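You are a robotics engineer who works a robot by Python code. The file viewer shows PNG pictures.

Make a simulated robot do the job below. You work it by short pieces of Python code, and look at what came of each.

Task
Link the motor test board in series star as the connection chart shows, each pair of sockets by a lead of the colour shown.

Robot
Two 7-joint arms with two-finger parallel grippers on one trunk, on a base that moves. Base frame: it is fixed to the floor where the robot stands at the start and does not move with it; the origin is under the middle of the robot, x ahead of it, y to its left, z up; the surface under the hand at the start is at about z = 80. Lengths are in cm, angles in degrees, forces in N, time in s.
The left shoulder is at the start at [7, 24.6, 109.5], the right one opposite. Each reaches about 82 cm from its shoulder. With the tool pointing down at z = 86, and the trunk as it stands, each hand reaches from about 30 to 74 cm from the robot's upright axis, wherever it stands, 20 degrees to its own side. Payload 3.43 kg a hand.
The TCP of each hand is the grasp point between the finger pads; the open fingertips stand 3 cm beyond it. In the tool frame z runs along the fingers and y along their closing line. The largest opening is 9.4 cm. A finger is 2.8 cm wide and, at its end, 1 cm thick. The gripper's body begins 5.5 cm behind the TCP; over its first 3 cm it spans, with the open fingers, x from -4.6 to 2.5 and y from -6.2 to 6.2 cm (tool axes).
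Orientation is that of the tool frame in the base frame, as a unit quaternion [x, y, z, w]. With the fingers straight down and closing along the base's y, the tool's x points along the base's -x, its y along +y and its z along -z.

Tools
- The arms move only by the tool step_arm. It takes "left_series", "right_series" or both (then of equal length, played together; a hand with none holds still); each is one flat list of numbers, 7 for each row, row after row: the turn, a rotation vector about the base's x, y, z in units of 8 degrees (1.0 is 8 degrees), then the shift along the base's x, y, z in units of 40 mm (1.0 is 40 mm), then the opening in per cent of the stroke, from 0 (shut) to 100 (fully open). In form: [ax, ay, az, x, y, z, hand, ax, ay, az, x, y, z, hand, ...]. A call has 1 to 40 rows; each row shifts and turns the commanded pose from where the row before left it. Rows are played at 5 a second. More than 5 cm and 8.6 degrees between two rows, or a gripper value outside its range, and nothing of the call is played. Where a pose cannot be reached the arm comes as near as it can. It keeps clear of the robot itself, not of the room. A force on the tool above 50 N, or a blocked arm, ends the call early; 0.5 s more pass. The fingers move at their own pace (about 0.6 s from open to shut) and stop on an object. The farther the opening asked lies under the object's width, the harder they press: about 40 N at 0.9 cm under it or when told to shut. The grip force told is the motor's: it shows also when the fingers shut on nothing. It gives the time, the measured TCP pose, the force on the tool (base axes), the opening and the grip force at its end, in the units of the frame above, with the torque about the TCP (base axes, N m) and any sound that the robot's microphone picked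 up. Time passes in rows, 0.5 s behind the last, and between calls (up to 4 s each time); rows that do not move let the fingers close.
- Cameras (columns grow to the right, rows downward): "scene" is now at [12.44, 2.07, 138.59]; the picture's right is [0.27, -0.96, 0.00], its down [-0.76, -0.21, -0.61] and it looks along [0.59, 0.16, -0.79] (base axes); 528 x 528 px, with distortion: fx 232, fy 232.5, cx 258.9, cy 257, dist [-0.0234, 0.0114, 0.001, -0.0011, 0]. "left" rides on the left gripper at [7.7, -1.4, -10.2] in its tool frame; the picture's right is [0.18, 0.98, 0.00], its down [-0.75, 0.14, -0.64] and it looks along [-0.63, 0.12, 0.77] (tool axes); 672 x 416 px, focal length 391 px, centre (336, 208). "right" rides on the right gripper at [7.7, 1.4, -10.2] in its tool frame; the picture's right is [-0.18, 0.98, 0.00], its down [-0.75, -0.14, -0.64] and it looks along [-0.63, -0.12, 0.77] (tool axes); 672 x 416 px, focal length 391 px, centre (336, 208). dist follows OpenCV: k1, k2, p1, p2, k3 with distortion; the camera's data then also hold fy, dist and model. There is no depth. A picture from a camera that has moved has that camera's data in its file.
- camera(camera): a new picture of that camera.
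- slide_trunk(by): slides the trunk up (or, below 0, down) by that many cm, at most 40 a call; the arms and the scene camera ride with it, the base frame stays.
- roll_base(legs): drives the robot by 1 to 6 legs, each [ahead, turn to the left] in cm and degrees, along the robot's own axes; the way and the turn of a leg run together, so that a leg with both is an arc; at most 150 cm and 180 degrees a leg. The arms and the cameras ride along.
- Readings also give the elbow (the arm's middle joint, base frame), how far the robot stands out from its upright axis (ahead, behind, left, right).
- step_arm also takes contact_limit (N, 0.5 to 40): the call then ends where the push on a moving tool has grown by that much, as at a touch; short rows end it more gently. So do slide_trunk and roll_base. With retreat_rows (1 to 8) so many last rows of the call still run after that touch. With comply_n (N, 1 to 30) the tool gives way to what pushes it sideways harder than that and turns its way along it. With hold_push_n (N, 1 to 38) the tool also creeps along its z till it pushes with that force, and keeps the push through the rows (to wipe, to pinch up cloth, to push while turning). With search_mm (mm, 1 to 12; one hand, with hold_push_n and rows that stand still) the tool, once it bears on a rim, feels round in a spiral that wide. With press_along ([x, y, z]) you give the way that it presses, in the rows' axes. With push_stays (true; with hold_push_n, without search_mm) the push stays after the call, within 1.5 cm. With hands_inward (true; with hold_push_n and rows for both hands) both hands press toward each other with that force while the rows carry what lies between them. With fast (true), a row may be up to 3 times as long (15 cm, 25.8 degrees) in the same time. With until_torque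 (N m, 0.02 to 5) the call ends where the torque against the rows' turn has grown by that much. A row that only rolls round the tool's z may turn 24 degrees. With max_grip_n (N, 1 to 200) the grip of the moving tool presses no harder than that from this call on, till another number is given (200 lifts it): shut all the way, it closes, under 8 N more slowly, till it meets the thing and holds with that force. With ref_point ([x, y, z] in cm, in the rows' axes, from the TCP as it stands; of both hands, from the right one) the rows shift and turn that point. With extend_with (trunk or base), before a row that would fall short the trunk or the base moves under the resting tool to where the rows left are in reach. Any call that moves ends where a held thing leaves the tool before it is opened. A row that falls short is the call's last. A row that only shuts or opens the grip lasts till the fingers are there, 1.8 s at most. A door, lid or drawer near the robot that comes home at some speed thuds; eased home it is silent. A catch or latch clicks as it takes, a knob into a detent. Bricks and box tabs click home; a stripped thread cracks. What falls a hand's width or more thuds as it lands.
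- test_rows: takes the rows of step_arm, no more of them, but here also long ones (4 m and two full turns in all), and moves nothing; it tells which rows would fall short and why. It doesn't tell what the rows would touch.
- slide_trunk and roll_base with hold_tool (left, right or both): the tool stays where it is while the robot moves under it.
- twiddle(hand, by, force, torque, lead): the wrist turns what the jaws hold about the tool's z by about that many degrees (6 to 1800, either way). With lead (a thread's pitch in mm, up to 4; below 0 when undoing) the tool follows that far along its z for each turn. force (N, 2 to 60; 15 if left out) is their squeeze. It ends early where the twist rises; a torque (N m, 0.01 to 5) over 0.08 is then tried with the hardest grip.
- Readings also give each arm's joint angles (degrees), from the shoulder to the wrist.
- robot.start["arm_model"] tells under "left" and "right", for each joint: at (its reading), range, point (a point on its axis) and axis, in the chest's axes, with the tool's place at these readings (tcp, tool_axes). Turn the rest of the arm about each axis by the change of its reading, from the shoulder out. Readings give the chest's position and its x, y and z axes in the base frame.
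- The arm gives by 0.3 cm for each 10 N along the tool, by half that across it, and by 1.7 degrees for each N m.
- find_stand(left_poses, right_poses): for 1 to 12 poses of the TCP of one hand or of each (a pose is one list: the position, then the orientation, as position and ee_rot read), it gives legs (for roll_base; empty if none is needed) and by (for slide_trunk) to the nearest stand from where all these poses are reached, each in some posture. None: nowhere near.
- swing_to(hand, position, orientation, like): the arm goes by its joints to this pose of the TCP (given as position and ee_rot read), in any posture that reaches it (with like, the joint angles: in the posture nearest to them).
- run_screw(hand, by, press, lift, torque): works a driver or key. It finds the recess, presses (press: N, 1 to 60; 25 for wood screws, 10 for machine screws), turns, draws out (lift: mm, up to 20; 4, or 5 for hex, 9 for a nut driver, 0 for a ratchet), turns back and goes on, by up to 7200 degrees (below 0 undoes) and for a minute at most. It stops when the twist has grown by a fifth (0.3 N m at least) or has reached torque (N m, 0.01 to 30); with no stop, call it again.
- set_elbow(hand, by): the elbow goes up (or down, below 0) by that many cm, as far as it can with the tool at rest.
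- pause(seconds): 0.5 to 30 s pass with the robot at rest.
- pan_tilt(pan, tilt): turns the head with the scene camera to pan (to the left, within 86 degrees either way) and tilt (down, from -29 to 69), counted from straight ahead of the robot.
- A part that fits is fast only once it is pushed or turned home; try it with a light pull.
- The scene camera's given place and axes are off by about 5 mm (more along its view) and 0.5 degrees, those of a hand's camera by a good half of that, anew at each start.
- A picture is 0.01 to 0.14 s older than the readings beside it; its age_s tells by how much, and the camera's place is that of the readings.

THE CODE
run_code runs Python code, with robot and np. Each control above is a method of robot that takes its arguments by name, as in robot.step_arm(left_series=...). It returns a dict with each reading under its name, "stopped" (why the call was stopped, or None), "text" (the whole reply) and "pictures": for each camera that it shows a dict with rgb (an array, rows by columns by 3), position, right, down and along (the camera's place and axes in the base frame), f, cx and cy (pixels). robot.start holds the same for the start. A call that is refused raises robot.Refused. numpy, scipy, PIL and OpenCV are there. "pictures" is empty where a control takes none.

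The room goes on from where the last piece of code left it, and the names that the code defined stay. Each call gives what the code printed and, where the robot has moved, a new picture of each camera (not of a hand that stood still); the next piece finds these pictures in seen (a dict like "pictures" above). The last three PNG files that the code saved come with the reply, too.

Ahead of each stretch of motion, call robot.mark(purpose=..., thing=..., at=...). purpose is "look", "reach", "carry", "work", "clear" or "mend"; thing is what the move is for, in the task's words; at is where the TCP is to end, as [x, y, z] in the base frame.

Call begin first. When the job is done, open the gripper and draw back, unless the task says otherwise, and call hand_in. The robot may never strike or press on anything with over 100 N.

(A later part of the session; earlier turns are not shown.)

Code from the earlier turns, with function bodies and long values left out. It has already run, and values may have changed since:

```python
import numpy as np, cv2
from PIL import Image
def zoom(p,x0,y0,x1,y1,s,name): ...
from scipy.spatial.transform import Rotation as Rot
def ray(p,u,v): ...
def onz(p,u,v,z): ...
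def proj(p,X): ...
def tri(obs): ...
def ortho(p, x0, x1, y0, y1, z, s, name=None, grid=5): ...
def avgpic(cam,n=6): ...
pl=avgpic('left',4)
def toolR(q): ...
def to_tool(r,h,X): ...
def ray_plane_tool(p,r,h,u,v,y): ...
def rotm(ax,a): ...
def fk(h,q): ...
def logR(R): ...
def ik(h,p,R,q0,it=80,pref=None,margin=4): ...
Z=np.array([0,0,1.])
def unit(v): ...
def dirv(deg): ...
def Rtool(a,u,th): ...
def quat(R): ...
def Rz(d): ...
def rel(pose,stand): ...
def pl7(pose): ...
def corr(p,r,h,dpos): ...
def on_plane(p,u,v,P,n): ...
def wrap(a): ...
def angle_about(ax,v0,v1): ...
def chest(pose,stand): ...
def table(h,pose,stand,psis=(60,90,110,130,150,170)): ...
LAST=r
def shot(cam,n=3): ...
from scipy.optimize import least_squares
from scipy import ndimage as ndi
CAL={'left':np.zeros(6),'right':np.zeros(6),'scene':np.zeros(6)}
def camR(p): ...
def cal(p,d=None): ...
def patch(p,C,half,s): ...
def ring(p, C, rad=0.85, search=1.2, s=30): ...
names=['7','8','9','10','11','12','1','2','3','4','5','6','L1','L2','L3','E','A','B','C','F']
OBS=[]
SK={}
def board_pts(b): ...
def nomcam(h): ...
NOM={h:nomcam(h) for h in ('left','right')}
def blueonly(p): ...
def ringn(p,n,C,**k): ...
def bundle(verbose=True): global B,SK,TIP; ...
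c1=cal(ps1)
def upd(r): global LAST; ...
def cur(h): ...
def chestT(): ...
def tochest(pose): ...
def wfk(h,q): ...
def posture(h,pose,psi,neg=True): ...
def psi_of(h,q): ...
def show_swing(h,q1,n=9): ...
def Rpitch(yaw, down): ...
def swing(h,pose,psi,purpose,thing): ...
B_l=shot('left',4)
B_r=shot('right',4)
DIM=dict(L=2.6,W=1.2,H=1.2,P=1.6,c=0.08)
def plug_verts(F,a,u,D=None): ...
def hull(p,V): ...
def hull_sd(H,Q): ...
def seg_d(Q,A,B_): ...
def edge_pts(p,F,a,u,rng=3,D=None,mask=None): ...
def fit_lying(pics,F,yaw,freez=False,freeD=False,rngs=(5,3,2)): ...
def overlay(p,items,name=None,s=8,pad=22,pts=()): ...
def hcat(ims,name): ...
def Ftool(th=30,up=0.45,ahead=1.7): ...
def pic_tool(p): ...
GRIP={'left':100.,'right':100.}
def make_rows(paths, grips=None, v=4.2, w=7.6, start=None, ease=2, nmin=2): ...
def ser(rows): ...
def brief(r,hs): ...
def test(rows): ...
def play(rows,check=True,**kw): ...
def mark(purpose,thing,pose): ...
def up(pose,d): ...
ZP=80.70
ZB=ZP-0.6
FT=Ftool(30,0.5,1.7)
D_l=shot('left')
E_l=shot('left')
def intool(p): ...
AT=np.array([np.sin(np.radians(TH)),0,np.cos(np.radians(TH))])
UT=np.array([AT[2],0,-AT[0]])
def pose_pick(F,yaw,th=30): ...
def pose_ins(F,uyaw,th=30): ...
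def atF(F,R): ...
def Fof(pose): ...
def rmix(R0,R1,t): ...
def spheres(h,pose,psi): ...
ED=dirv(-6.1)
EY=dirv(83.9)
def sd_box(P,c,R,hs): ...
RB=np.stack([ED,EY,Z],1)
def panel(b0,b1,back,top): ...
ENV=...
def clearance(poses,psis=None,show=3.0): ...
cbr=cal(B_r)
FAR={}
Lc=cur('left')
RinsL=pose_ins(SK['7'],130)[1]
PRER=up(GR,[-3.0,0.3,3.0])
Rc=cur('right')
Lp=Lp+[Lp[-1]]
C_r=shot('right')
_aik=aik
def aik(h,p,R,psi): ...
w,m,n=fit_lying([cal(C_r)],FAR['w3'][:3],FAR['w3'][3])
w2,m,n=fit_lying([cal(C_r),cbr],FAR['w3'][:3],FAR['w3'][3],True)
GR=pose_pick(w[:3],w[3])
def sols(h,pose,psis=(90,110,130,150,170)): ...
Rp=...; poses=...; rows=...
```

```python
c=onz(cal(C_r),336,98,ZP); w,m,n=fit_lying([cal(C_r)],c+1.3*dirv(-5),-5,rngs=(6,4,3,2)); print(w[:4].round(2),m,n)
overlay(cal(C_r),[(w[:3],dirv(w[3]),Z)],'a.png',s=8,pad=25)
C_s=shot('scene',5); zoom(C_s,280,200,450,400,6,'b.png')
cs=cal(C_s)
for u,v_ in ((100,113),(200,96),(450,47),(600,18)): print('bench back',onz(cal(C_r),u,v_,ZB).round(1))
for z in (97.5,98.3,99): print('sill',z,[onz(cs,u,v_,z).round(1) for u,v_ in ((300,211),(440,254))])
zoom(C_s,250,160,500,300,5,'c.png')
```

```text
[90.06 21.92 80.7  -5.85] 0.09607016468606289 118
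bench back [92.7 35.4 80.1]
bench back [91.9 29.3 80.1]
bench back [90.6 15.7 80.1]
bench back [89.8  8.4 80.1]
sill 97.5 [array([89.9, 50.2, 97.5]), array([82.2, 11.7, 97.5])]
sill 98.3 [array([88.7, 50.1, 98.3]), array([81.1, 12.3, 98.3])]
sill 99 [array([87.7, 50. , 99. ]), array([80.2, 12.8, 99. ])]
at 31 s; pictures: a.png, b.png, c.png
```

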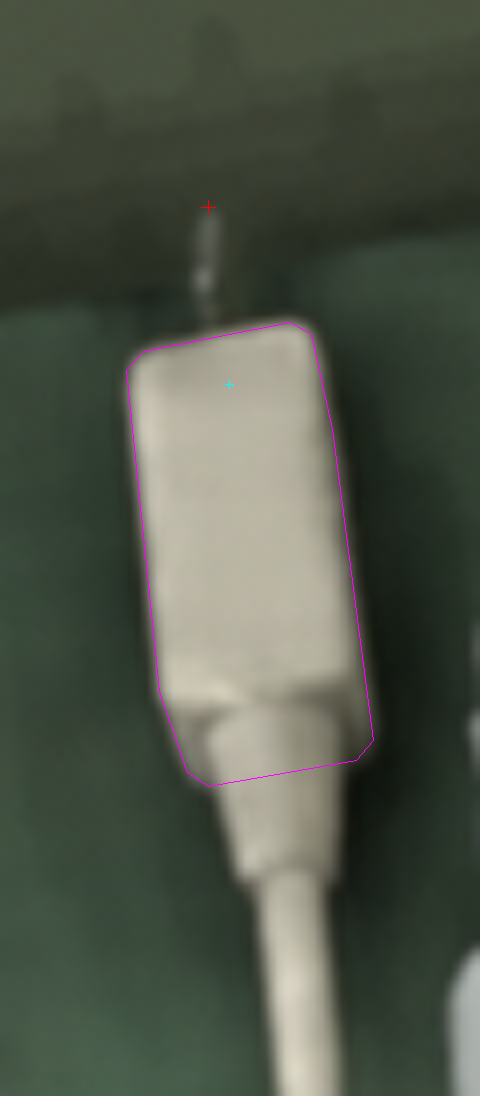

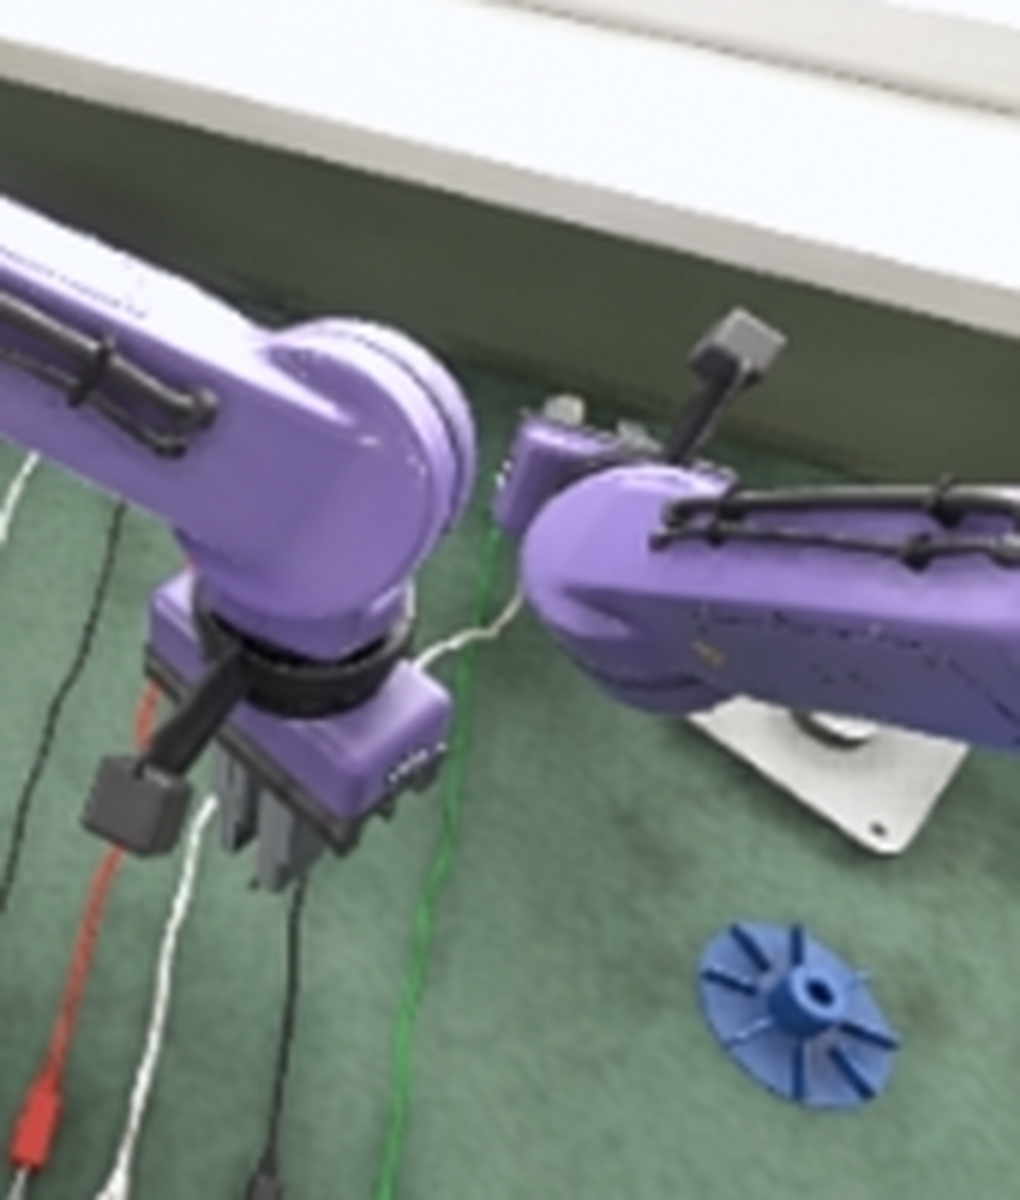

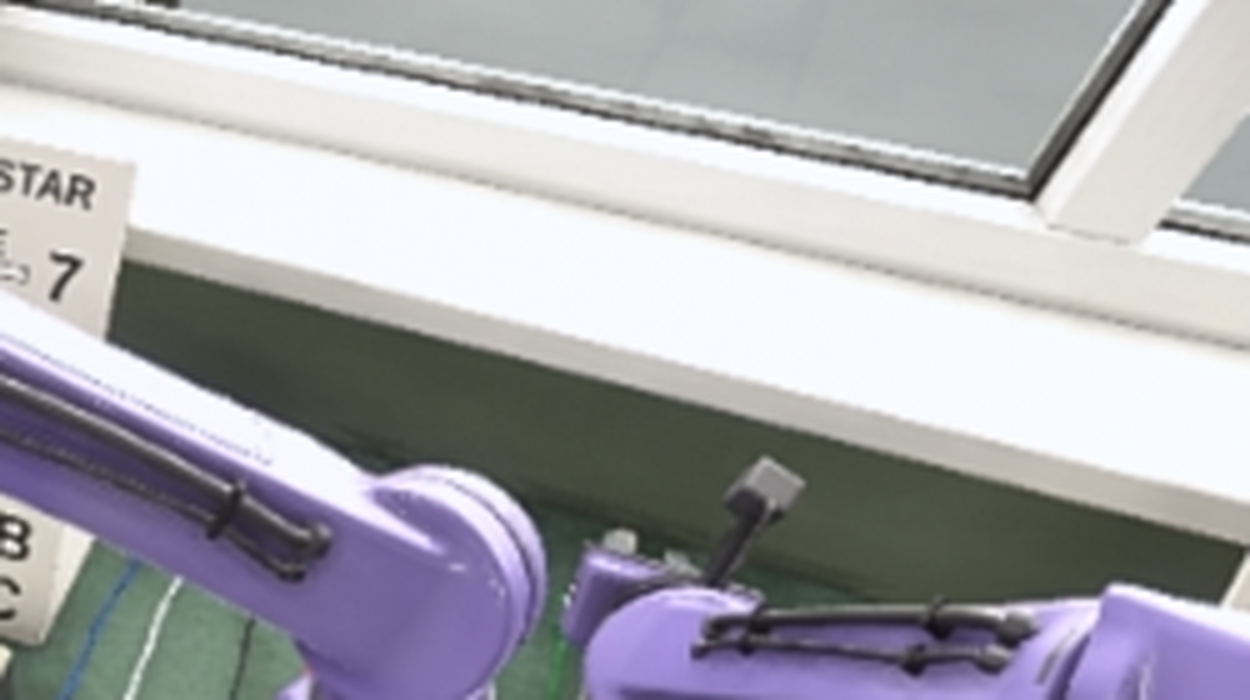

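```python
for z in (97.5,98.3,99): print('sill top',z,[onz(cs,u,v_,z).round(1) for u,v_ in ((275.6,204.6),(403,235.5),(499.6,260.6))])
for z in (95,95.5,96): print('sill bottom',z,[onz(cs,u,v_,z).round(1) for u,v_ in ((273.6,211.2),(403,243.3),(499.6,268))])
print('from ps1',[onz(c1,260+u/7-.4,150+v_/7-.4,98.3).round(1) for u,v_ in ((235,337),(1000,690))])
GR=pose_pick(w[:3],w[3]); cam=GR[0]+GR[1]@[7.7,1.4,-10.2]; print('camera at grasp',cam.round(1))
N=NOM['right']; pr_=cal(C_r)
box=np.array([pr_['position']+a*pr_['right']+b*pr_['down']+c*pr_['along'] for a in(-1.6,1.6) for b in(-1.6,1.6) for c in(0,-2.6)])
im=cv2.resize(C_s['rgb'][235:285,380:430],None,fx=16,fy=16,interpolation=cv2.INTER_CUBIC)
for q in proj(cs,box): cv2.drawMarker(im,tuple(int(t) for t in (q-[380,235]+.5)*16),(255,0,0),cv2.MARKER_CROSS,10,1)
Image.fromarray(im).save('a.png')
print('box at grasp',(box+GR[0]-cur('right')[0]).max(0).round(1))
for u in (-80,-96,-120): print('ins 6',u);sols('right',pose_ins(SK['6']+[0,0,3],u))
for u in (110,135): print('ins 9',u);sols('left',pose_ins(SK['9']+[0,0,3],u))
```

```text
sill top 97.5 [array([91.1, 58.6, 97.5]), array([87.2, 20.1, 97.5]), array([84.3, -2.4, 97.5])]
sill top 98.3 [array([89.8, 58.3, 98.3]), array([86.1, 20.6, 98.3]), array([83.2, -1.5, 98.3])]
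sill top 99 [array([88.8, 58. , 99. ]), array([85., 21., 99.]), array([82.2, -0.8, 99. ])]
sill bottom 95 [array([90.8, 59. , 95. ]), array([87. , 19.1, 95. ]), array([84.5, -4.1, 95. ])]
sill bottom 95.5 [array([90.1, 58.9, 95.5]), array([86.3, 19.4, 95.5]), array([83.9, -3.6, 95.5])]
sill bottom 96 [array([89.4, 58.7, 96. ]), array([85.7, 19.7, 96. ]), array([83.2, -3. , 96. ])]
from ps1 [array([90.1, 62.4, 98.3]), array([84.8, 15.1, 98.3])]
camera at grasp [81.4 21.4 94.6]
box at grasp [83.2 23.3 97.5]
ins 6 -80
    90 [89, -9, 89, 80, 81, 72, 135] | [89, -9, 89, 80, -59, -72, -5]
    110 [102, -10, 76, 80, 105, 58, 134] | [102, -10, 76, 80, -44, -58, -14]
    130 [116, -15, 65, 80, 132, 48, 126] | [116, -15, 65, 80, -23, -48, -29]
    150 [128, -22, 54, 80, 163, 43, 110] | [128, -22, 54, 80, 5, -43, -48]
    170 
ins 6 -96
    90 [89, -7, 89, 87, 70, 69, 161] | [89, -7, 89, 87, -72, -69, 19]
    110 [104, -9, 77, 87, 91, 54, 164] | [104, -9, 77, 87, -60, -54, 12]
    130 [118, -13, 66, 87, 117, 40, 159] | [118, -13, 66, 87, -42, -40, 0]
    150 [131, -20, 56, 87, 153, 31, 141] | [131, -20, 56, 87, -11, -31, -23]
    170 
ins 6 -120
    90 [89, -9, 88, 93, 51, 75, -165] | [89, -9, 88, 93, -87, -75, 57]
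    110 [104, -10, 78, 93, 69, 59, -156] | [104, -10, 78, 93, -80, -59, 55]
    130 [120, -15, 69, 93, 89, 43, -152] | [120, -15, 69, 93, -69, -43, 50]
    150 [134, -21, 61, 93, 116, 28, -158] | [134, -21, 61, 93, -50, -28, 36]
    170 
ins 9 110
    90 [91, 135, 87, 129, 88, 92, 84] | [91, 135, 87, 129, -37, -92, -42]
    110 [64, 136, 99, 129, 109, 74, 81] | [64, 136, 99, 129, -30, -74, -58]
    130 [40, 141, 110, 129, 133, 60, 70] | [40, 141, 110, 129, -15, -60, -78]
    150 
    170 
ins 9 135
    90 [91, 145, 87, 139, 86, 78, 112] | [91, 145, 87, 139, -50, -78, -23]
    110 [67, 146, 96, 139, 107, 59, 110] | [67, 146, 96, 139, -41, -59, -38]
    130 
    150 
    170
at 31 s; pictures: a.png
```

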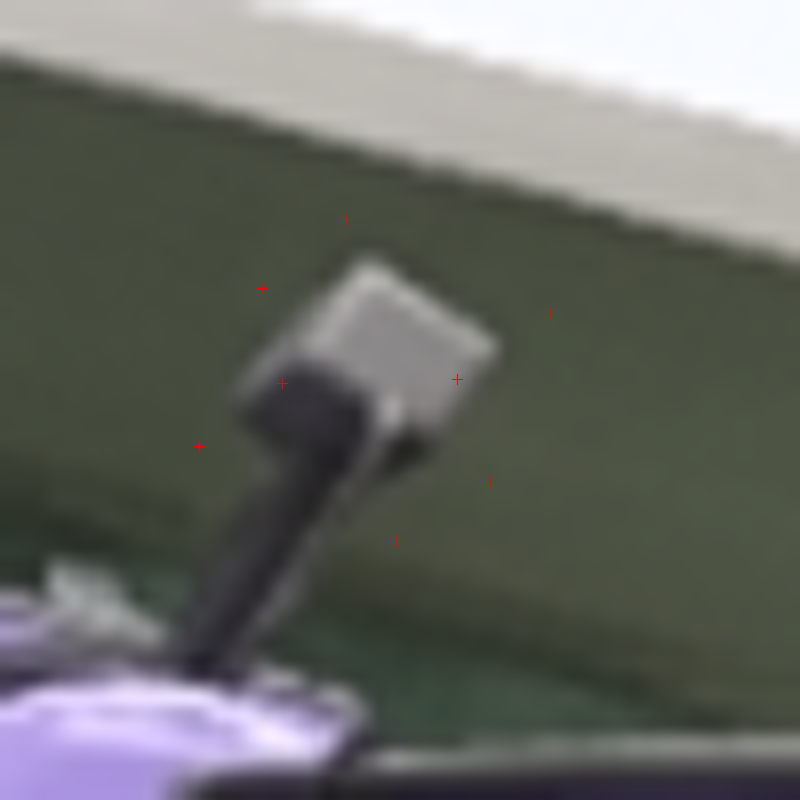

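```python
ENV['sill']=(np.array([96,20,96.8]),RB,np.array([10,150,1.6]))
_sph=spheres
def spheres(h,pose,psi):
    n,P,r=_sph(h,pose,psi); i=n.index('cam'); r[i]=2.3; return n,P,r
def carry_paths(GRp,Lc,sl,ul,sr,ur,hov=2.5):
    HL=pose_ins(SK[sl]+[0,0,hov],ul); HR=pose_ins(SK[sr]+[0,0,hov],ur)
    return HL,HR
HL,HR=carry_paths(GR,cur('left'),'9',105,'6',-85); Lc=cur('left')
Rp=[atF(Fof(GR)+[-4,0.4,1.8],rmix(GR[1],HR[1],0.02)),atF([73,29,89],rmix(GR[1],HR[1],0.3)),atF([59,50,92],rmix(GR[1],HR[1],0.8)),up(HR,[0.3,-1.5,2]),HR]
Lp=[atF([54,38.5,86.5],rmix(Lc[1],HL[1],0.05)),atF([52,53,91],rmix(Lc[1],HL[1],0.4)),atF([49.5,72,92],rmix(Lc[1],HL[1],0.85)),up(HL,[0,-1,2]),HL]
rows,poses=make_rows({'left':[Lc]+Lp,'right':[GR]+Rp}); print(len(rows['left']),test(rows)); clearance(poses,{'right':140})
def grasp(h,G,start,thing,grip=28):
    rows,poses=make_rows({h:[up(G,[0,0,0.5])]},{h:[grip]},start={h:start},v=2.5,ease=1)
    R_=np.vstack([rows[h],[[0,0,0,0,0,-0.3/4,grip],[0,0,0,0,0,-0.2/4,grip],[0,0,0,0,0,0,grip],[0,0,0,0,0,0,0]]])
    mark('reach',thing,G); return play({h:R_})
```

```text
21 left hand would fall short: row 10, 11, 12 (row 10: joint 4 at its end (1 is at the shoulder); short by 1.4 cm and 2.0 degrees; another posture of the arm reaches the last pose; with extend_with the robot looks for a place from which the rows are in reach)
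clear {'arms': (5.3, 0, 'body', 'fore'), 'r:bench': (2.5, 2, 'body')} plug gap max 37.3
at 31 s; pictures: scene
```

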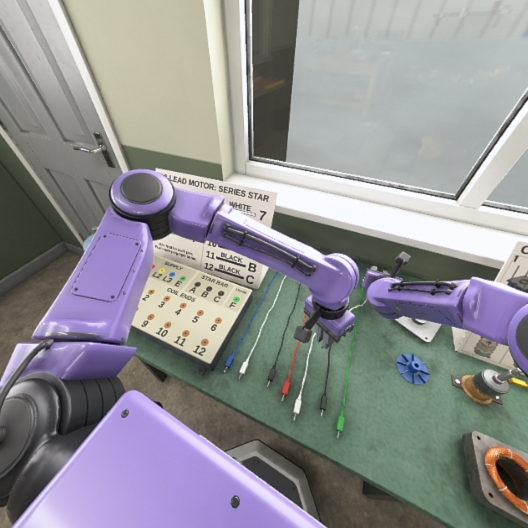

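```python
Lp=[atF([55,38.5,86.5],rmix(Lc[1],HL[1],0.05)),atF([56,53,91],rmix(Lc[1],HL[1],0.55)),atF([53,72,92],rmix(Lc[1],HL[1],0.95)),up(HL,[0.5,-1,2]),HL]
rows,poses=make_rows({'left':[Lc]+Lp,'right':[GR]+Rp}); print(len(rows['left']),test(rows))
r=grasp('right',GR,pic_tool(C_r),'white lead, far plug')
E_r=shot('right'); print('target',GR[0].round(2),'by camera',pic_tool(E_r)[0].round(2))
overlay(intool(E_r),[(FT,AT,UT)],'a.png',s=7,pad=40);
```

```text
21 every row is in reach
t 32.9 stopped None | {}
  right [86.5, 22.33, 83.18] F [0.3, -0.9, 0.7] w 1.05 g 40.8 q [105.2, -10.6, 14.1, 60.8, 34.0, 24.7, 131.1] psi,L [169.  57.]
target [86.45 22.29 82.87] by camera [86.52 22.24 83.15]
at 33 s; pictures: scene, right, a.png
```

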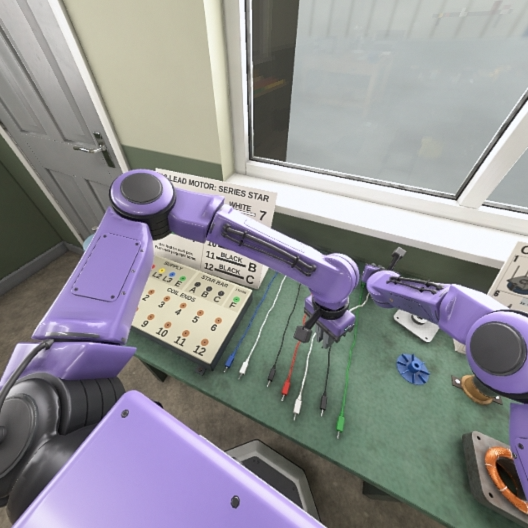

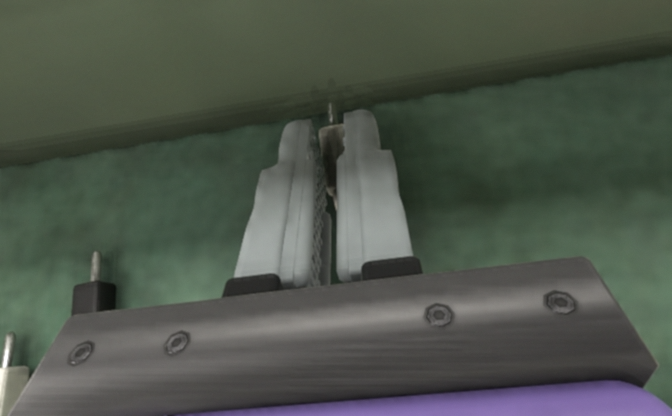

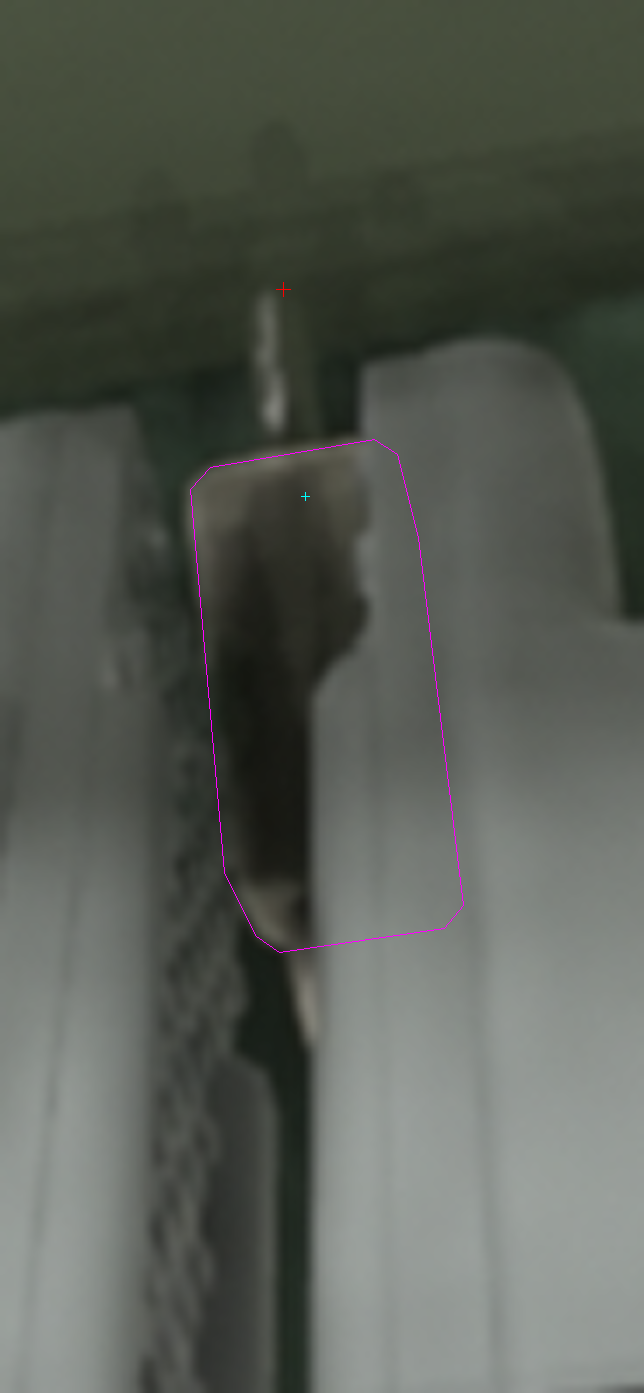

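```python
CMD={'left':cur('left'),'right':cur('right')}
meas=cur
def cur(h): return CMD[h]
def play(rows,check=True,quiet=False,**kw):
    N=len(next(iter(rows.values())))
    for i in range(0,N,40):
        part={h:np.array(v)[i:i+40] for h,v in rows.items()}
        if check:
            t=test(part)
            if 'short' in t: print('NOT PLAYED:',t); return None
        r=upd(robot.step_arm(**ser(part),**kw))
        for h in rows:
            GRIP[h]=float(part[h][-1][6]); p,R=CMD[h]
            for row in part[h]: p=p+4*row[3:6]; R=Rot.from_rotvec(np.radians(8*row[:3])).as_matrix()@R
            CMD[h]=(p,R)
            if r['stopped'] or 'hold_push_n' in kw or 'comply_n' in kw: CMD[h]=meas(h)
        if r['stopped']: break
    if not quiet:
        brief(r,list(rows))
        for h in rows: print('   off cmd',(meas(h)[0]-CMD[h][0]).round(2),np.degrees(logR(meas(h)[1]@CMD[h][1].T)).round(2))
    return r
HL,HR=carry_paths(GR,cur('left'),'9',105,'6',-85,2.6); Lp[-1]=HL; Rp[-1]=HR
rows,poses=make_rows({'left':Lp,'right':Rp})
mark('carry','white lead to sockets 6 and 9',HR); r=play(rows)
H_l=shot('left'); H_r=shot('right'); H_s=shot('scene',4)
for p in (H_l,H_r): print(p['cam'],(pic_tool(p)[0]-CMD[p['cam']][0]).round(2))
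```

```text
t 37.3 stopped None | {}
  left [47.71, 82.26, 90.86] F [-0.1, 0.1, 0.5] w 1.06 g 39.8 q [119.1, 136.6, 72.6, 127.8, -37.3, -116.3, -28.7] psi,L [69. 33.]
  right [53.12, 60.88, 91.27] F [0.2, -0.1, -0.8] w 1.05 g 40.4 q [117.8, -15.6, 63.4, 81.9, 131.8, 43.9, 134.3] psi,L [133.  51.]
   off cmd [-0.02 -0.28 -0.35] [ 0.07 -0.02 -0.01]
   off cmd [ 0.08 -0.07  0.06] [-0.48  0.13  0.08]
left [-0.12 -0.25 -0.23]
right [-0.1  -0.03 -0.04]
at 37 s; pictures: scene, right, left
```

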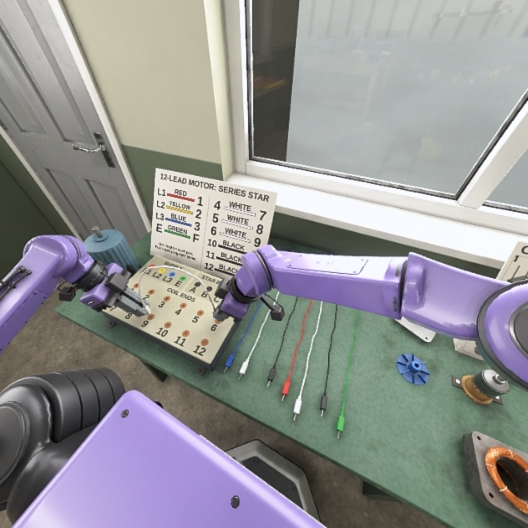

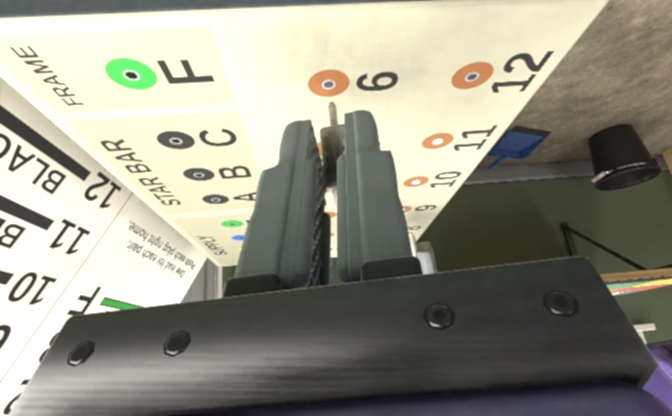

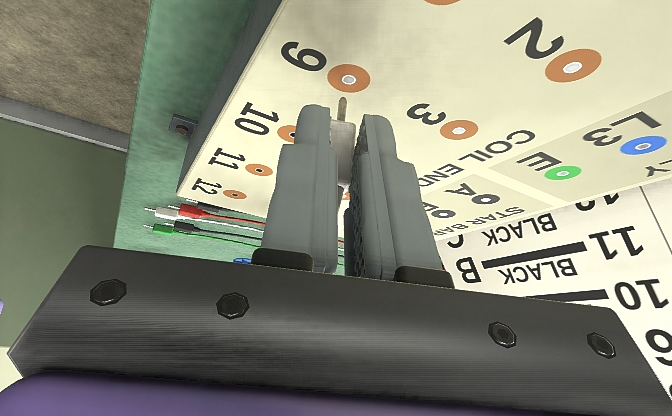

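```python
def hand_mask(h,width=1.2):
    # true where the picture is not hidden by the own gripper
    m=np.zeros((416,672),np.uint8); q=cal(NOM[h])
    for sg in (1,-1):
        V=[[x,sg*(width/2+y),z] for x in(-1.45,1.45) for y,z in((-.05,3),(1.05,3),(1.9,0.3),(2.0,-5),(-.05,-5))]
        cv2.fillConvexPoly(m,hull(q,np.array(V)).round().astype(np.int32),1)
    poly=[[0,345],[80,243],[590,300],[672,385],[672,416],[0,416]] if h=='left' else [[0,395],[70,312],[590,255],[672,365],[672,416],[0,416]]
    cv2.fillPoly(m,[np.array(poly,np.int32)],1); return m==0
def rings_in(p,skip=(),search=0.5,width=1.2,minq=0.6):
    q=cal(p); out={}; M=hand_mask(p['cam'],width) if p['cam']!='scene' else np.ones((528,528),bool)
    for n in names:
        if n in skip: continue
        if (SK[n]-q['position'])@q['along']<4: continue
        c=proj(q,SK[n]+0.95*np.array([dirv(a) for a in range(0,360,30)])); ci=c.round().astype(int)
        ins=(ci[:,0]>=0)&(ci[:,0]<M.shape[1])&(ci[:,1]>=0)&(ci[:,1]<M.shape[0])
        if ins.sum()<12 or M[ci[:,1],ci[:,0]].mean()<0.99: continue
        o=ringn(q,n,SK[n],rad=0.9,search=search)
        if o is None or o[2]<minq or abs(o[1]-0.9)>0.08: continue
        out[n]=(o[0],proj(q,o[0])[0],o[1],o[2])
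    return out
for p in (H_l,H_r):
    rg=rings_in(p)
    for n,o in rg.items(): print(p['cam'],n,(o[0]-SK[n]).round(2),round(o[2],2),round(o[3],2)); OBS.append((p,n,o[1]))
ZOBS=[]
bundle()
hcat([overlay(intool(H_l),[(FT,AT,UT)],s=7,pad=45),overlay(intool(H_r),[(FT,AT,UT)],s=7,pad=45)],'a.png')
zoom(H_s,90,230,290,370,6,'b.png')
```

```text
left 9 [ 0.03 -0.16  0.  ] 0.9 1.0
left 2 [ 0.08 -0.14  0.  ] 0.91 1.0
left 3 [ 0.05 -0.17  0.  ] 0.9 1.0
left L3 [ 0.12 -0.14  0.  ] 0.9 1.0
left E [ 0.1  -0.16  0.  ] 0.91 1.0
left A [ 0.07 -0.18  0.  ] 0.91 0.93
right 11 [-0.01  0.13  0.  ] 0.88 1.0
right 12 [-0.02  0.15  0.  ] 0.89 1.0
right 6 [-0.03  0.15  0.  ] 0.89 1.0
right A [-0.04  0.09  0.  ] 0.86 1.0
right B [-0.04  0.11  0.  ] 0.86 1.0
right C [-0.04  0.13  0.  ] 0.87 1.0
right F [-0.04  0.15  0.  ] 0.89 1.0
B [49.48 91.55 85.17 -6.12  5.58  6.37 14.13 -1.16  2.84  6.79 10.77 16.16 20.14 24.12 29.09] sd [0.05 0.06 0.09 0.08 0.01] rms 0.64 tip [1.35 2.64] [0.02 0.11]
left [-0.09  0.16  0.32 -0.04 -0.2   0.21] [0.03 0.08 0.09 0.09 0.1  0.08]
right [ 0.05 -0.06  0.14 -0.3  -0.   -0.07] [0.03 0.08 0.08 0.1  0.11 0.09]
scene [ 0.58  0.07  0.2  -0.07  0.12 -0.12] [0.16 0.21 0.18 0.17 0.14 0.11]
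[[ 0.01  0.01 -0.   -0.03  0.01 -0.  ]
 [ 0.02 -0.01 -0.02  0.02 -0.    0.07]
 [-0.01  0.01  0.   -0.02 -0.02 -0.01]
 [ 0.05 -0.    0.01  0.03  0.   -0.01]
 [-0.   -0.01  0.    0.03 -0.01 -0.  ]
 [ 0.02 -0.03  0.01 -0.02  0.04 -0.01]
 [-0.    0.01 -0.05 -0.02  0.   -0.01]]
at 37 s; pictures: a.png, b.png
```

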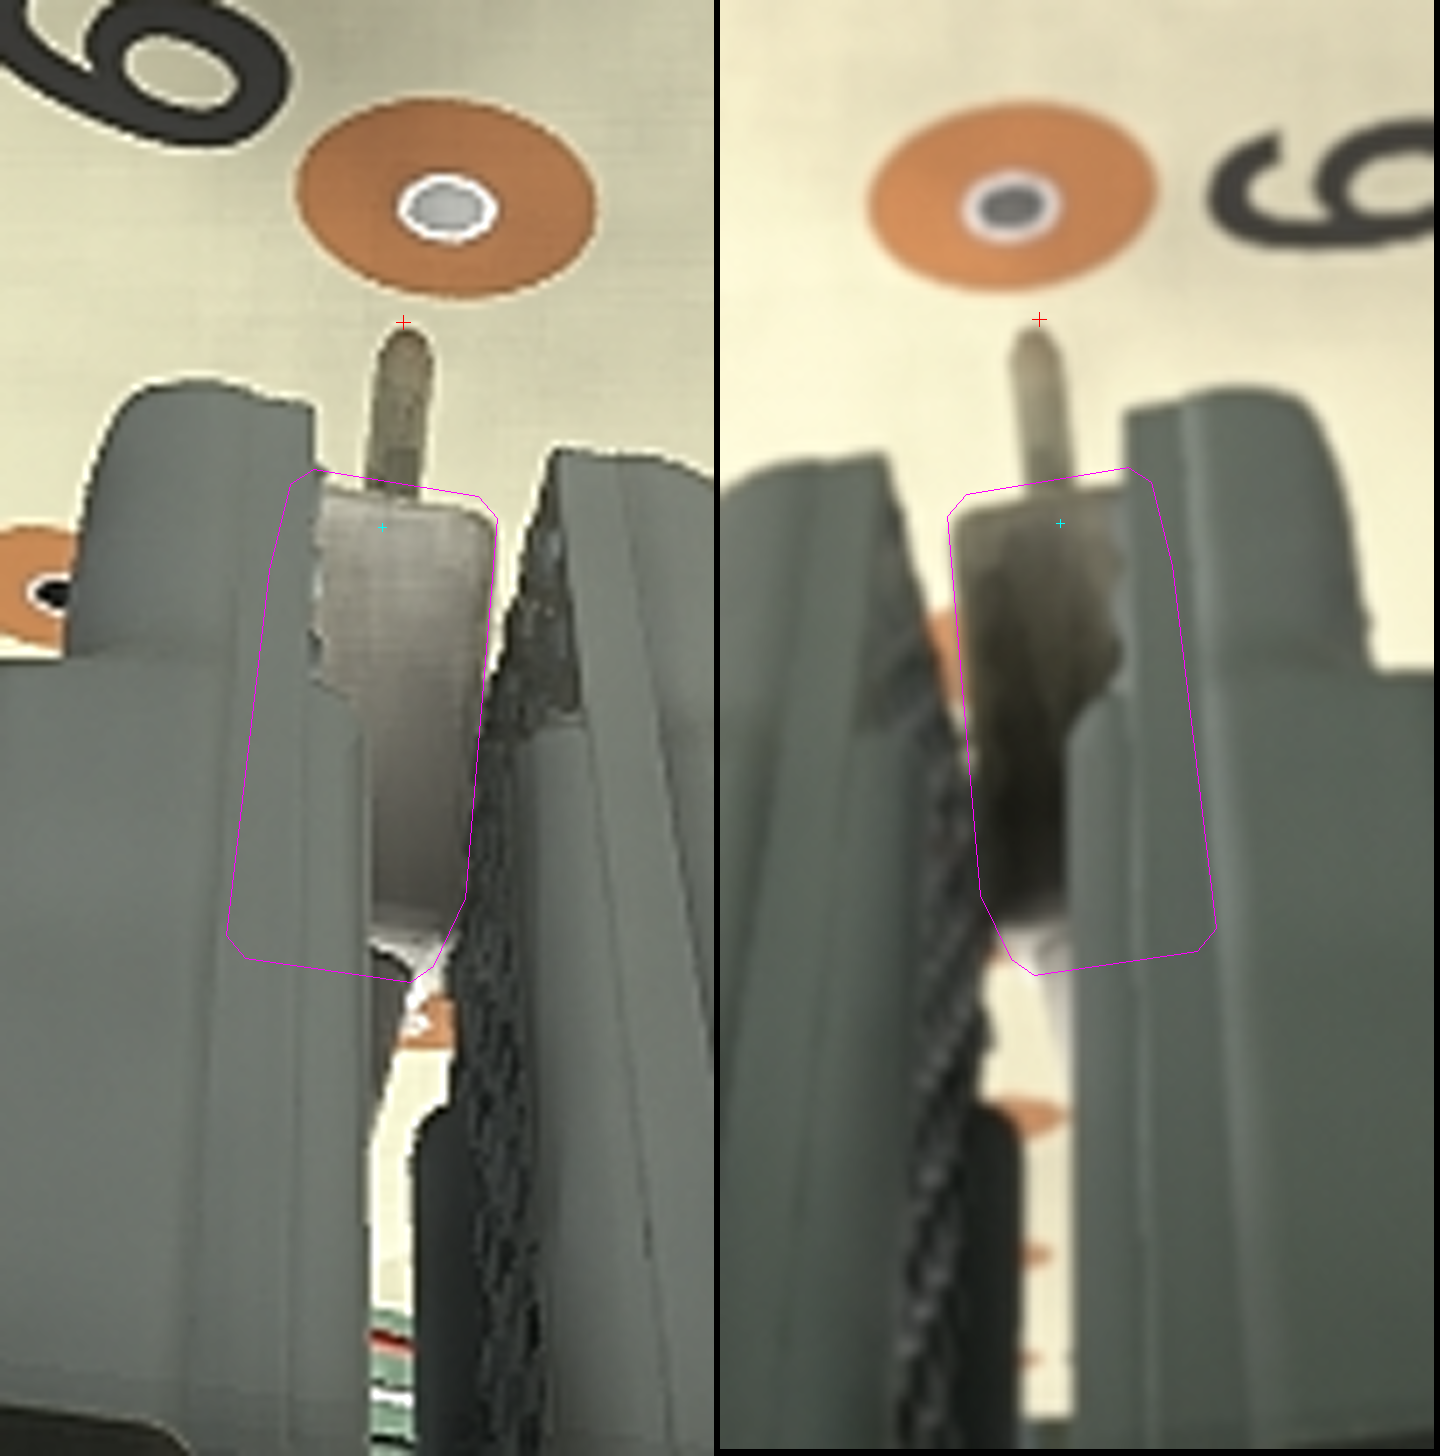

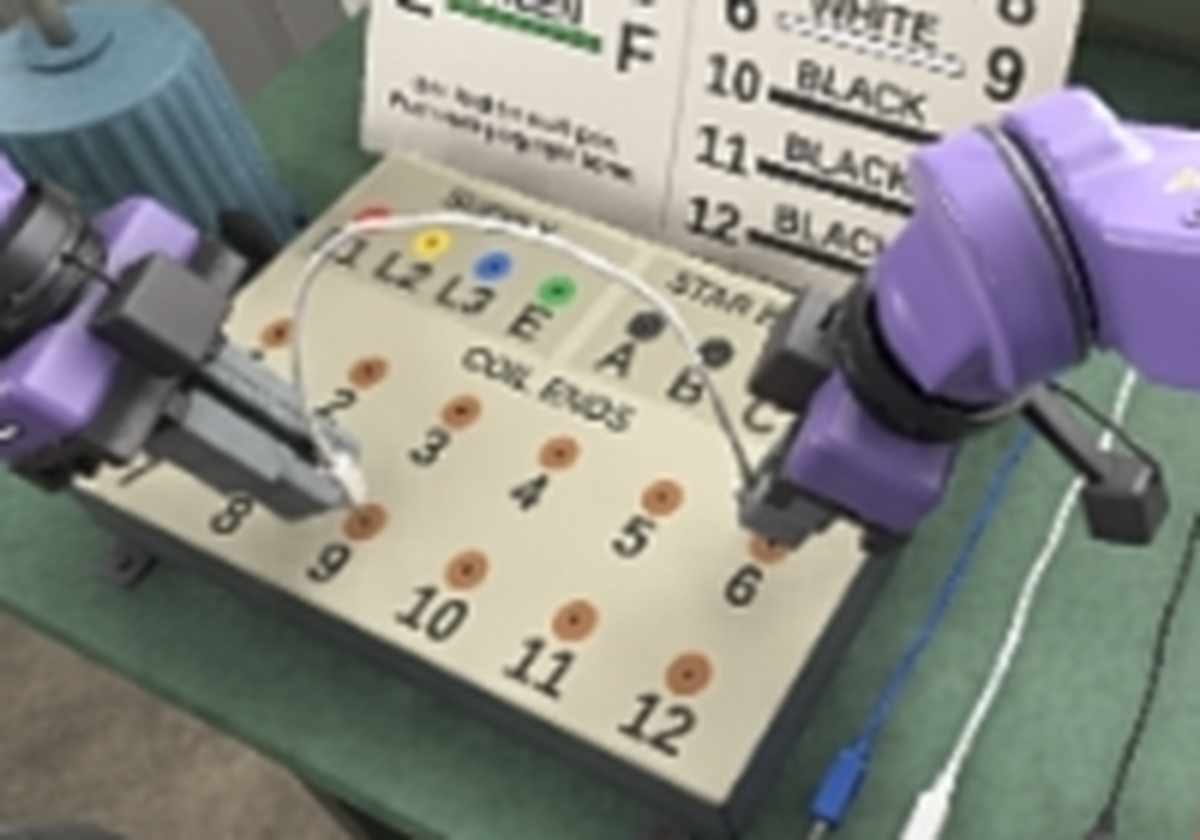

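```python
v3,m,n=fit_lying([cal(C_l0) for C_l0 in (B_l,pl,D_l)],np.array([44.93,26.76,80.7]),174,True); print('plug z',v3.round(2),m,n)
def refine_cam(p,skip=(),width=1.2):
    rg=rings_in(p,skip,width=width); X=np.array([SK[n] for n in rg]); U=np.array([o[1] for o in rg.values()])
    if len(rg)==0: return cal(p),rg
    f=least_squares(lambda e:np.r_[((proj(cal(p,CAL[p['cam']]+e),X)-U)/0.25).ravel(),e/np.r_[[0.07]*3,[0.12]*3]],np.zeros(6),loss='soft_l1',f_scale=2)
    q=cal(p,CAL[p['cam']]+f.x); q['e']=f.x; return q,rg
RP=0.185
def pin_px(p,guess=None,dbg=False):
    # centre of the pin's round end, by a fit of its outline
    q=cal(NOM[p['cam']]); k=proj(q,[FT+AT*0.6,FT+AT*(DIM['P']-RP)]); d=unit(k[1]-k[0]); sc=q['f']/((FT+AT*1.2-q['position'])@q['along']); rr=RP*sc
    im=cv2.GaussianBlur(p['rgb'].astype(np.float32),(0,0),0.7); a0=np.arctan2(d[1],d[0])
    def pts(c,an):
        d=np.array([np.cos(an),np.sin(an)]); nn=np.array([-d[1],d[0]]); P=[];N=[]
        for t in np.radians(np.arange(-80,81,16)): w=d*np.cos(t)+nn*np.sin(t); P.append(c+w*rr*0.97); N.append(w)
        for s in np.arange(1,13,1.5):
            for sg in (1,-1): P.append(c-d*s+sg*nn*rr); N.append(sg*nn)
        return np.array(P),np.array(N)
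    P0,N0=pts(np.zeros(2),a0)
    def score(c,P0=P0,N0=N0):
        A=c[:,None]+P0[None]+N0[None]*1.2; B_=c[:,None]+P0[None]-N0[None]*1.2
        g=np.stack([ndi.map_coordinates(im[...,j],[A[...,1],A[...,0]],order=1)-ndi.map_coordinates(im[...,j],[B_[...,1],B_[...,0]],order=1) for j in range(3)],-1)
        return np.sqrt(np.linalg.norm(g,axis=-1)).mean(1)
    c0=k[1] if guess is None else np.array(guess)
    G=np.array([[x,y] for x in np.arange(-8,8.1,0.5) for y in np.arange(-12,12.1,0.5)])+c0; c=G[score(G).argmax()]
    G=np.array([[x,y] for x in np.arange(-.6,.61,0.1) for y in np.arange(-.6,.61,0.1)])+c; s=score(G); return G[s.argmax()],s.max()
PLANE={}
def set_plane(p):
    q=cal(p); PLANE[p['cam']]=(camR(q).T@Z,ZP-q['position'][2])
def tip_cam(p,px):
    n,d=PLANE[p['cam']]; v=np.array([(px[0]-p['cx'])/p['f'],(px[1]-p['cy'])/p['f'],1]); return v*d/(n@v)
def aim(p,sock,skip=(),guess=None,name=None):
    q,rg=refine_cam(p,skip); px,s=pin_px(p,guess); T=q['position']+camR(q)@tip_cam(p,px); ax=-camR(q)@np.cross(PLANE[p['cam']][0],np.cross(PLANE[p['cam']][0],camR(cal(NOM[p['cam']])).T@AT))
    T=T+RP*unit(ax); off=T-SK[sock]
    print(p['cam'],sock,'rings',list(rg),'e',q.get('e',np.zeros(1)).round(2),'px',px.round(1),round(s,1),'tip-socket',off.round(2),'axis',unit(ax).round(3))
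    x0,y0=int(px[0])-45,int(px[1])-55; im=cv2.resize(np.ascontiguousarray(p['rgb'][y0:y0+150,x0:x0+90]),None,fx=6,fy=6,interpolation=cv2.INTER_CUBIC); Tt=lambda a:tuple(int(t) for t in (np.array(a)-[x0,y0]+.5)*6)
    cv2.circle(im,Tt(px),26,(255,0,255),1); cv2.drawMarker(im,Tt(proj(q,SK[sock])[0]),(0,0,255),cv2.MARKER_CROSS,14,1); cv2.drawMarker(im,Tt(proj(q,np.r_[T[:2],SK[sock][2]])[0]),(255,0,0),cv2.MARKER_TILTED_CROSS,14,1)
    return off,im
set_plane(E_l); set_plane(E_r)
oL,i1=aim(H_l,'9'); oR,i2=aim(H_r,'6'); hcat([i1,i2],'a.png')
for p in (H_l,H_r):
    q=cal(NOM[p['cam']]); T=q['position']+camR(q)@tip_cam(p,pin_px(p)[0])-(FT+AT*(DIM['P']-RP)); print('in tool, along/up/side',round(T@AT,2),round(T@UT,2),round(T[1],2))
```

```text
plug z [ 44.95  26.68  80.62 173.82   2.6    1.18   1.18] 0.262440955152893 282
left 9 rings ['9', '2', '3', 'L3', 'E', 'A'] e [ 0.02 -0.03  0.01 -0.02  0.04 -0.01] px [342.4 101.1] 11.7 tip-socket [-0.09 -0.18  0.86] axis [ 0.001 -0.002 -1.   ]
right 6 rings ['11', '12', '6', 'A', 'B', 'C', 'F'] e [-0.    0.01 -0.05 -0.02  0.   -0.01] px [331.7 106.1] 10.2 tip-socket [-0.04  0.14  0.89] axis [-0.    -0.015 -1.   ]
in tool, along/up/side -0.13 0.06 0.03
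in tool, along/up/side 0.07 -0.25 -0.07
at 37 s; pictures: a.png
```

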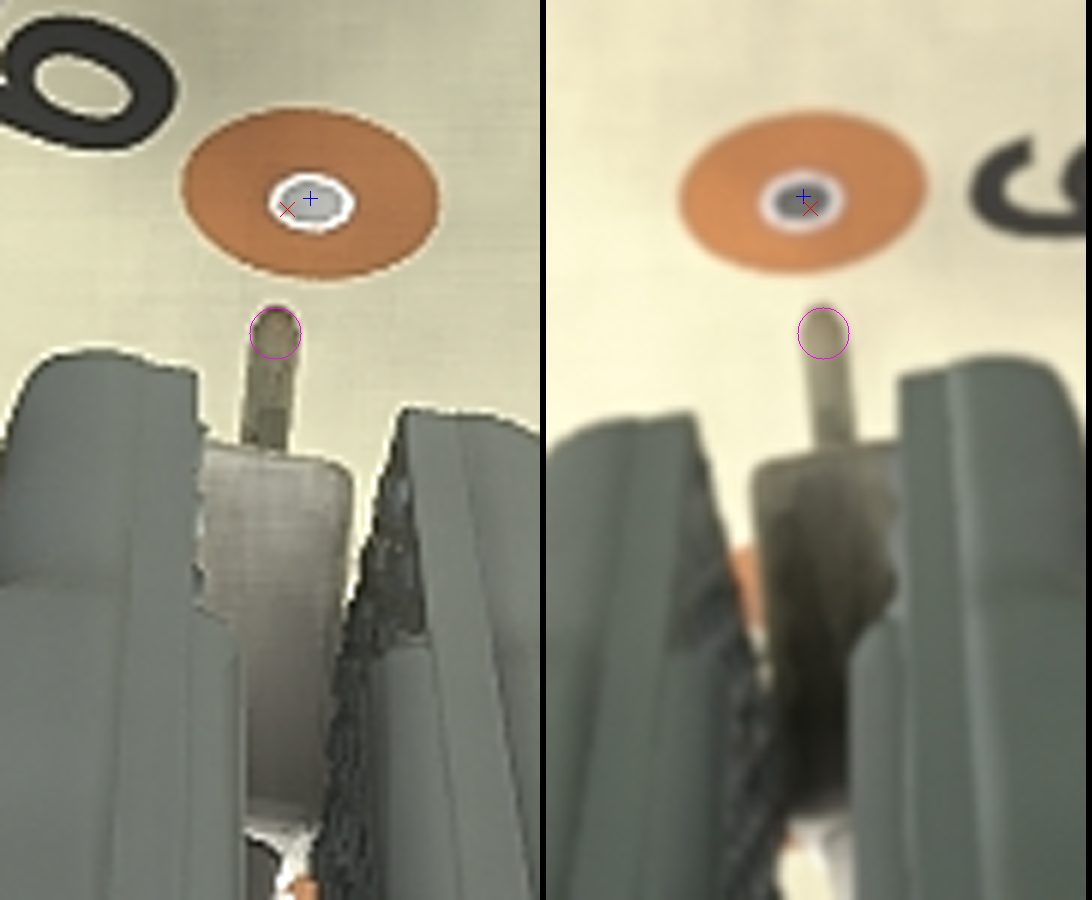

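```python
def line(d,n,g): return np.tile(np.r_[0,0,0,np.array(d)/4/n,g],(n,1))
mark('carry','white lead to sockets 6 and 9',up(HL,[0,0,-0.5]))
r=play({'left':line([0.05,0.09,-0.45],3,0),'right':line([0.04,-0.12,-0.5],3,0)})
H_l=shot('left'); H_r=shot('right')
for p in (H_l,H_r): print(p['cam'],(pic_tool(p)[0]-CMD[p['cam']][0]).round(2))
oL,i1=aim(H_l,'9',guess=[342.4,101.1]); oR,i2=aim(H_r,'6',guess=[331.7,106.1]); hcat([i1,i2],'a.png')
```

```text
t 38.3 stopped None | {}
  left [47.77, 82.57, 90.57] F [-0.2, -0.1, 0.7] w 1.06 g 40.4 q [119.3, 136.6, 72.0, 127.2, -37.8, -116.2, -29.3] psi,L [69. 33.]
  right [53.09, 60.72, 90.69] F [0.2, 0.0, 0.4] w 1.05 g 39.8 q [117.2, -15.6, 62.9, 82.0, 131.6, 43.3, 134.2] psi,L [133.  51.]
   off cmd [-0.01 -0.06 -0.19] [0.08 0.01 0.05]
   off cmd [ 0.01 -0.11 -0.02] [-0.5   0.11  0.15]
left [-0.1   0.05 -0.04]
right [ 0.05 -0.01 -0.24]
left 9 rings ['9', '2', '3', 'L3', 'E', 'A'] e [-0.03 -0.02  0.15  0.   -0.05 -0.06] px [342.4 101.3] 10.5 tip-socket [-0.02  0.06  0.57] axis [ 0.001 -0.002 -1.   ]
right 6 rings ['11', '12', 'B', 'C', 'F'] e [ 0.08  0.09 -0.18 -0.06  0.04 -0.08] px [331.8 106.1] 9.8 tip-socket [ 0.07 -0.05  0.33] axis [ 0.001 -0.014 -1.   ]
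at 38 s; pictures: scene, right, left, a.png
```

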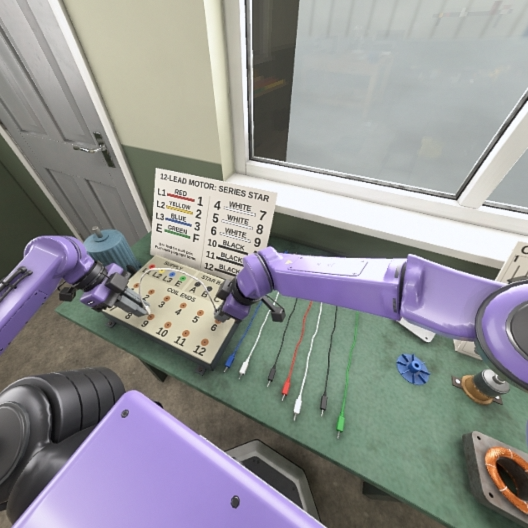

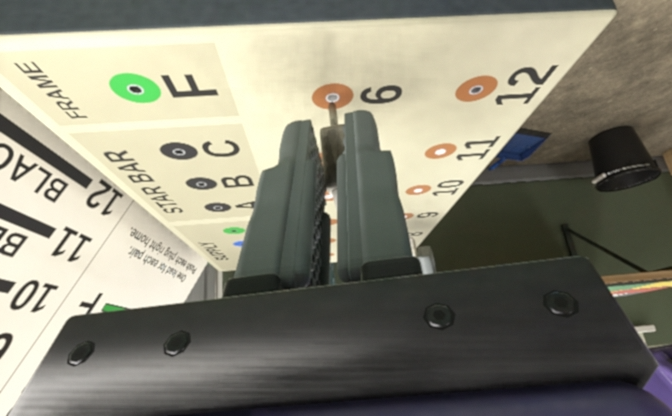

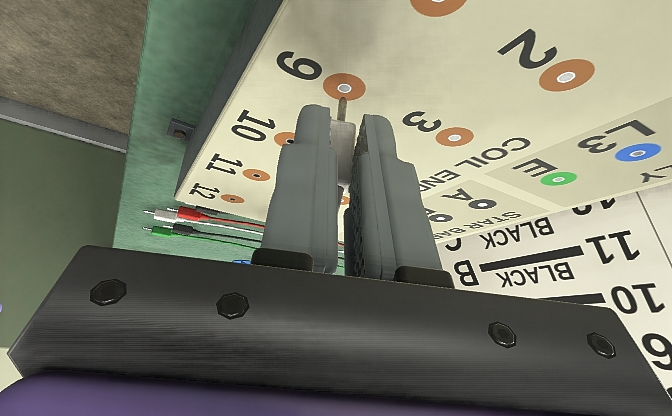

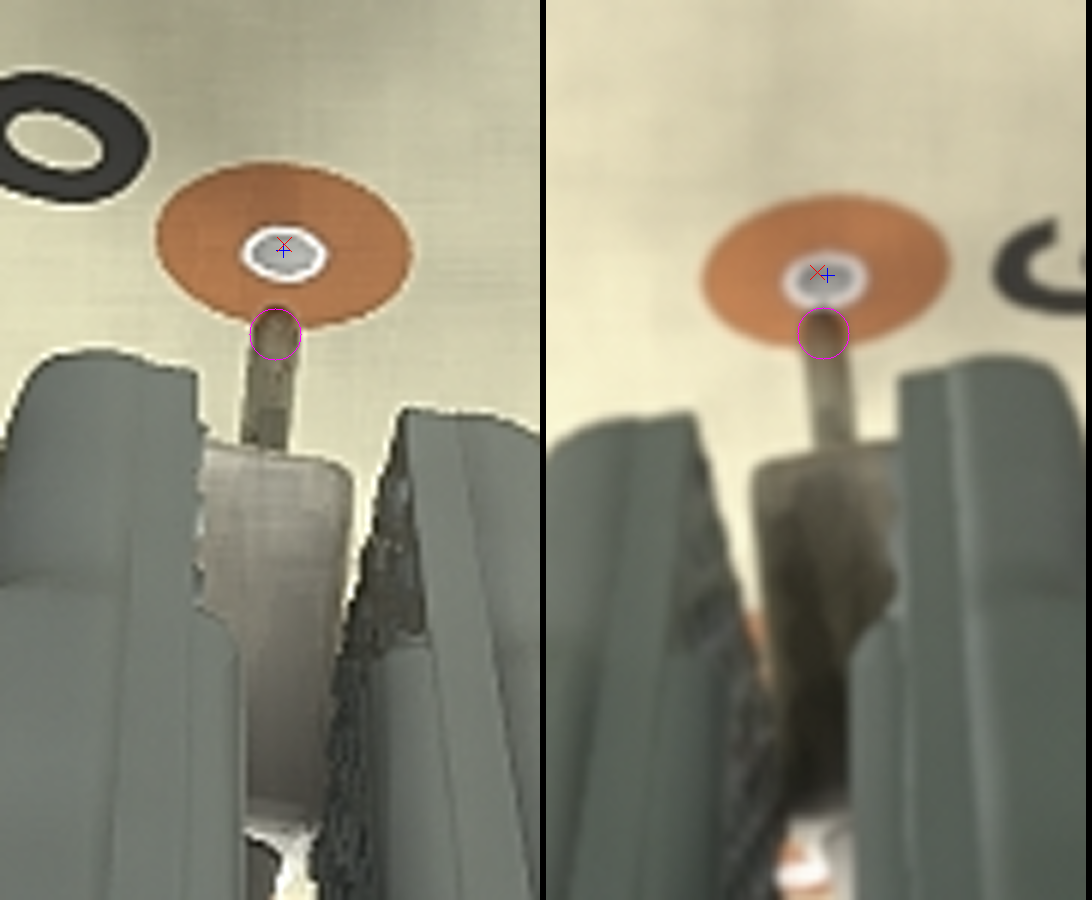

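```python
mark('work','white lead plug into socket 9',up(HL,[0,0,-2.6]))
z0=meas('left')[0][2]
r=play({'left':np.vstack([line([0.02,-0.04,-0.4],2,0),line([0,0,-1.5],10,0)])},contact_limit=6); print(r['text'][-400:]); print('down',z0-meas('left')[0][2],r['left_torque'])
I_l=shot('left'); oL,i1=aim(I_l,'9',skip=['9'],guess=[342.4,101.1]); hcat([i1],'a.png')
```

```text
t 41.2 stopped stopped in row 12 (left hand): the force on the tool changed by as much as was asked; the commanded pose now lies on the row's line, as far along as the tool got | {}
  left [47.77, 82.44, 89.21] F [0.4, -1.4, -0.7] w 1.06 g 39.9 q [120.0, 137.4, 69.3, 126.9, -40.5, -114.6, -31.3] psi,L [69. 33.]
   off cmd [0. 0. 0.] [0. 0. 0.]
 16.5]
robot x, y, heading: [13.58, 42.67, -10.2]
stands out: [43.9, 27.2, 60.1, 31.3]
chest position: [13.59, 42.63, 109.54]
chest axes: [[0.9848, -0.1738, 0.0], [0.1738, 0.9848, -0.0001], [0.0, 0.0001, 1.0]]
head pan, tilt: [27.9, 45.1]
stopped in row 12 (left hand): the force on the tool changed by as much as was asked; the commanded pose now lies on the row's line, as far along as the tool got
down 1.3599999999999994 [-0.03, -0.04, -0.02]
left 9 rings ['8', '2', '3', 'L3', 'E', 'A'] e [-0.09  0.05  0.02 -0.04  0.05 -0.06] px [334.1 105.2] 6.5 tip-socket [-0.29 -0.11 -0.6 ] axis [ 0.001 -0.004 -1.   ]
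at 41 s; pictures: scene, left, a.png
```

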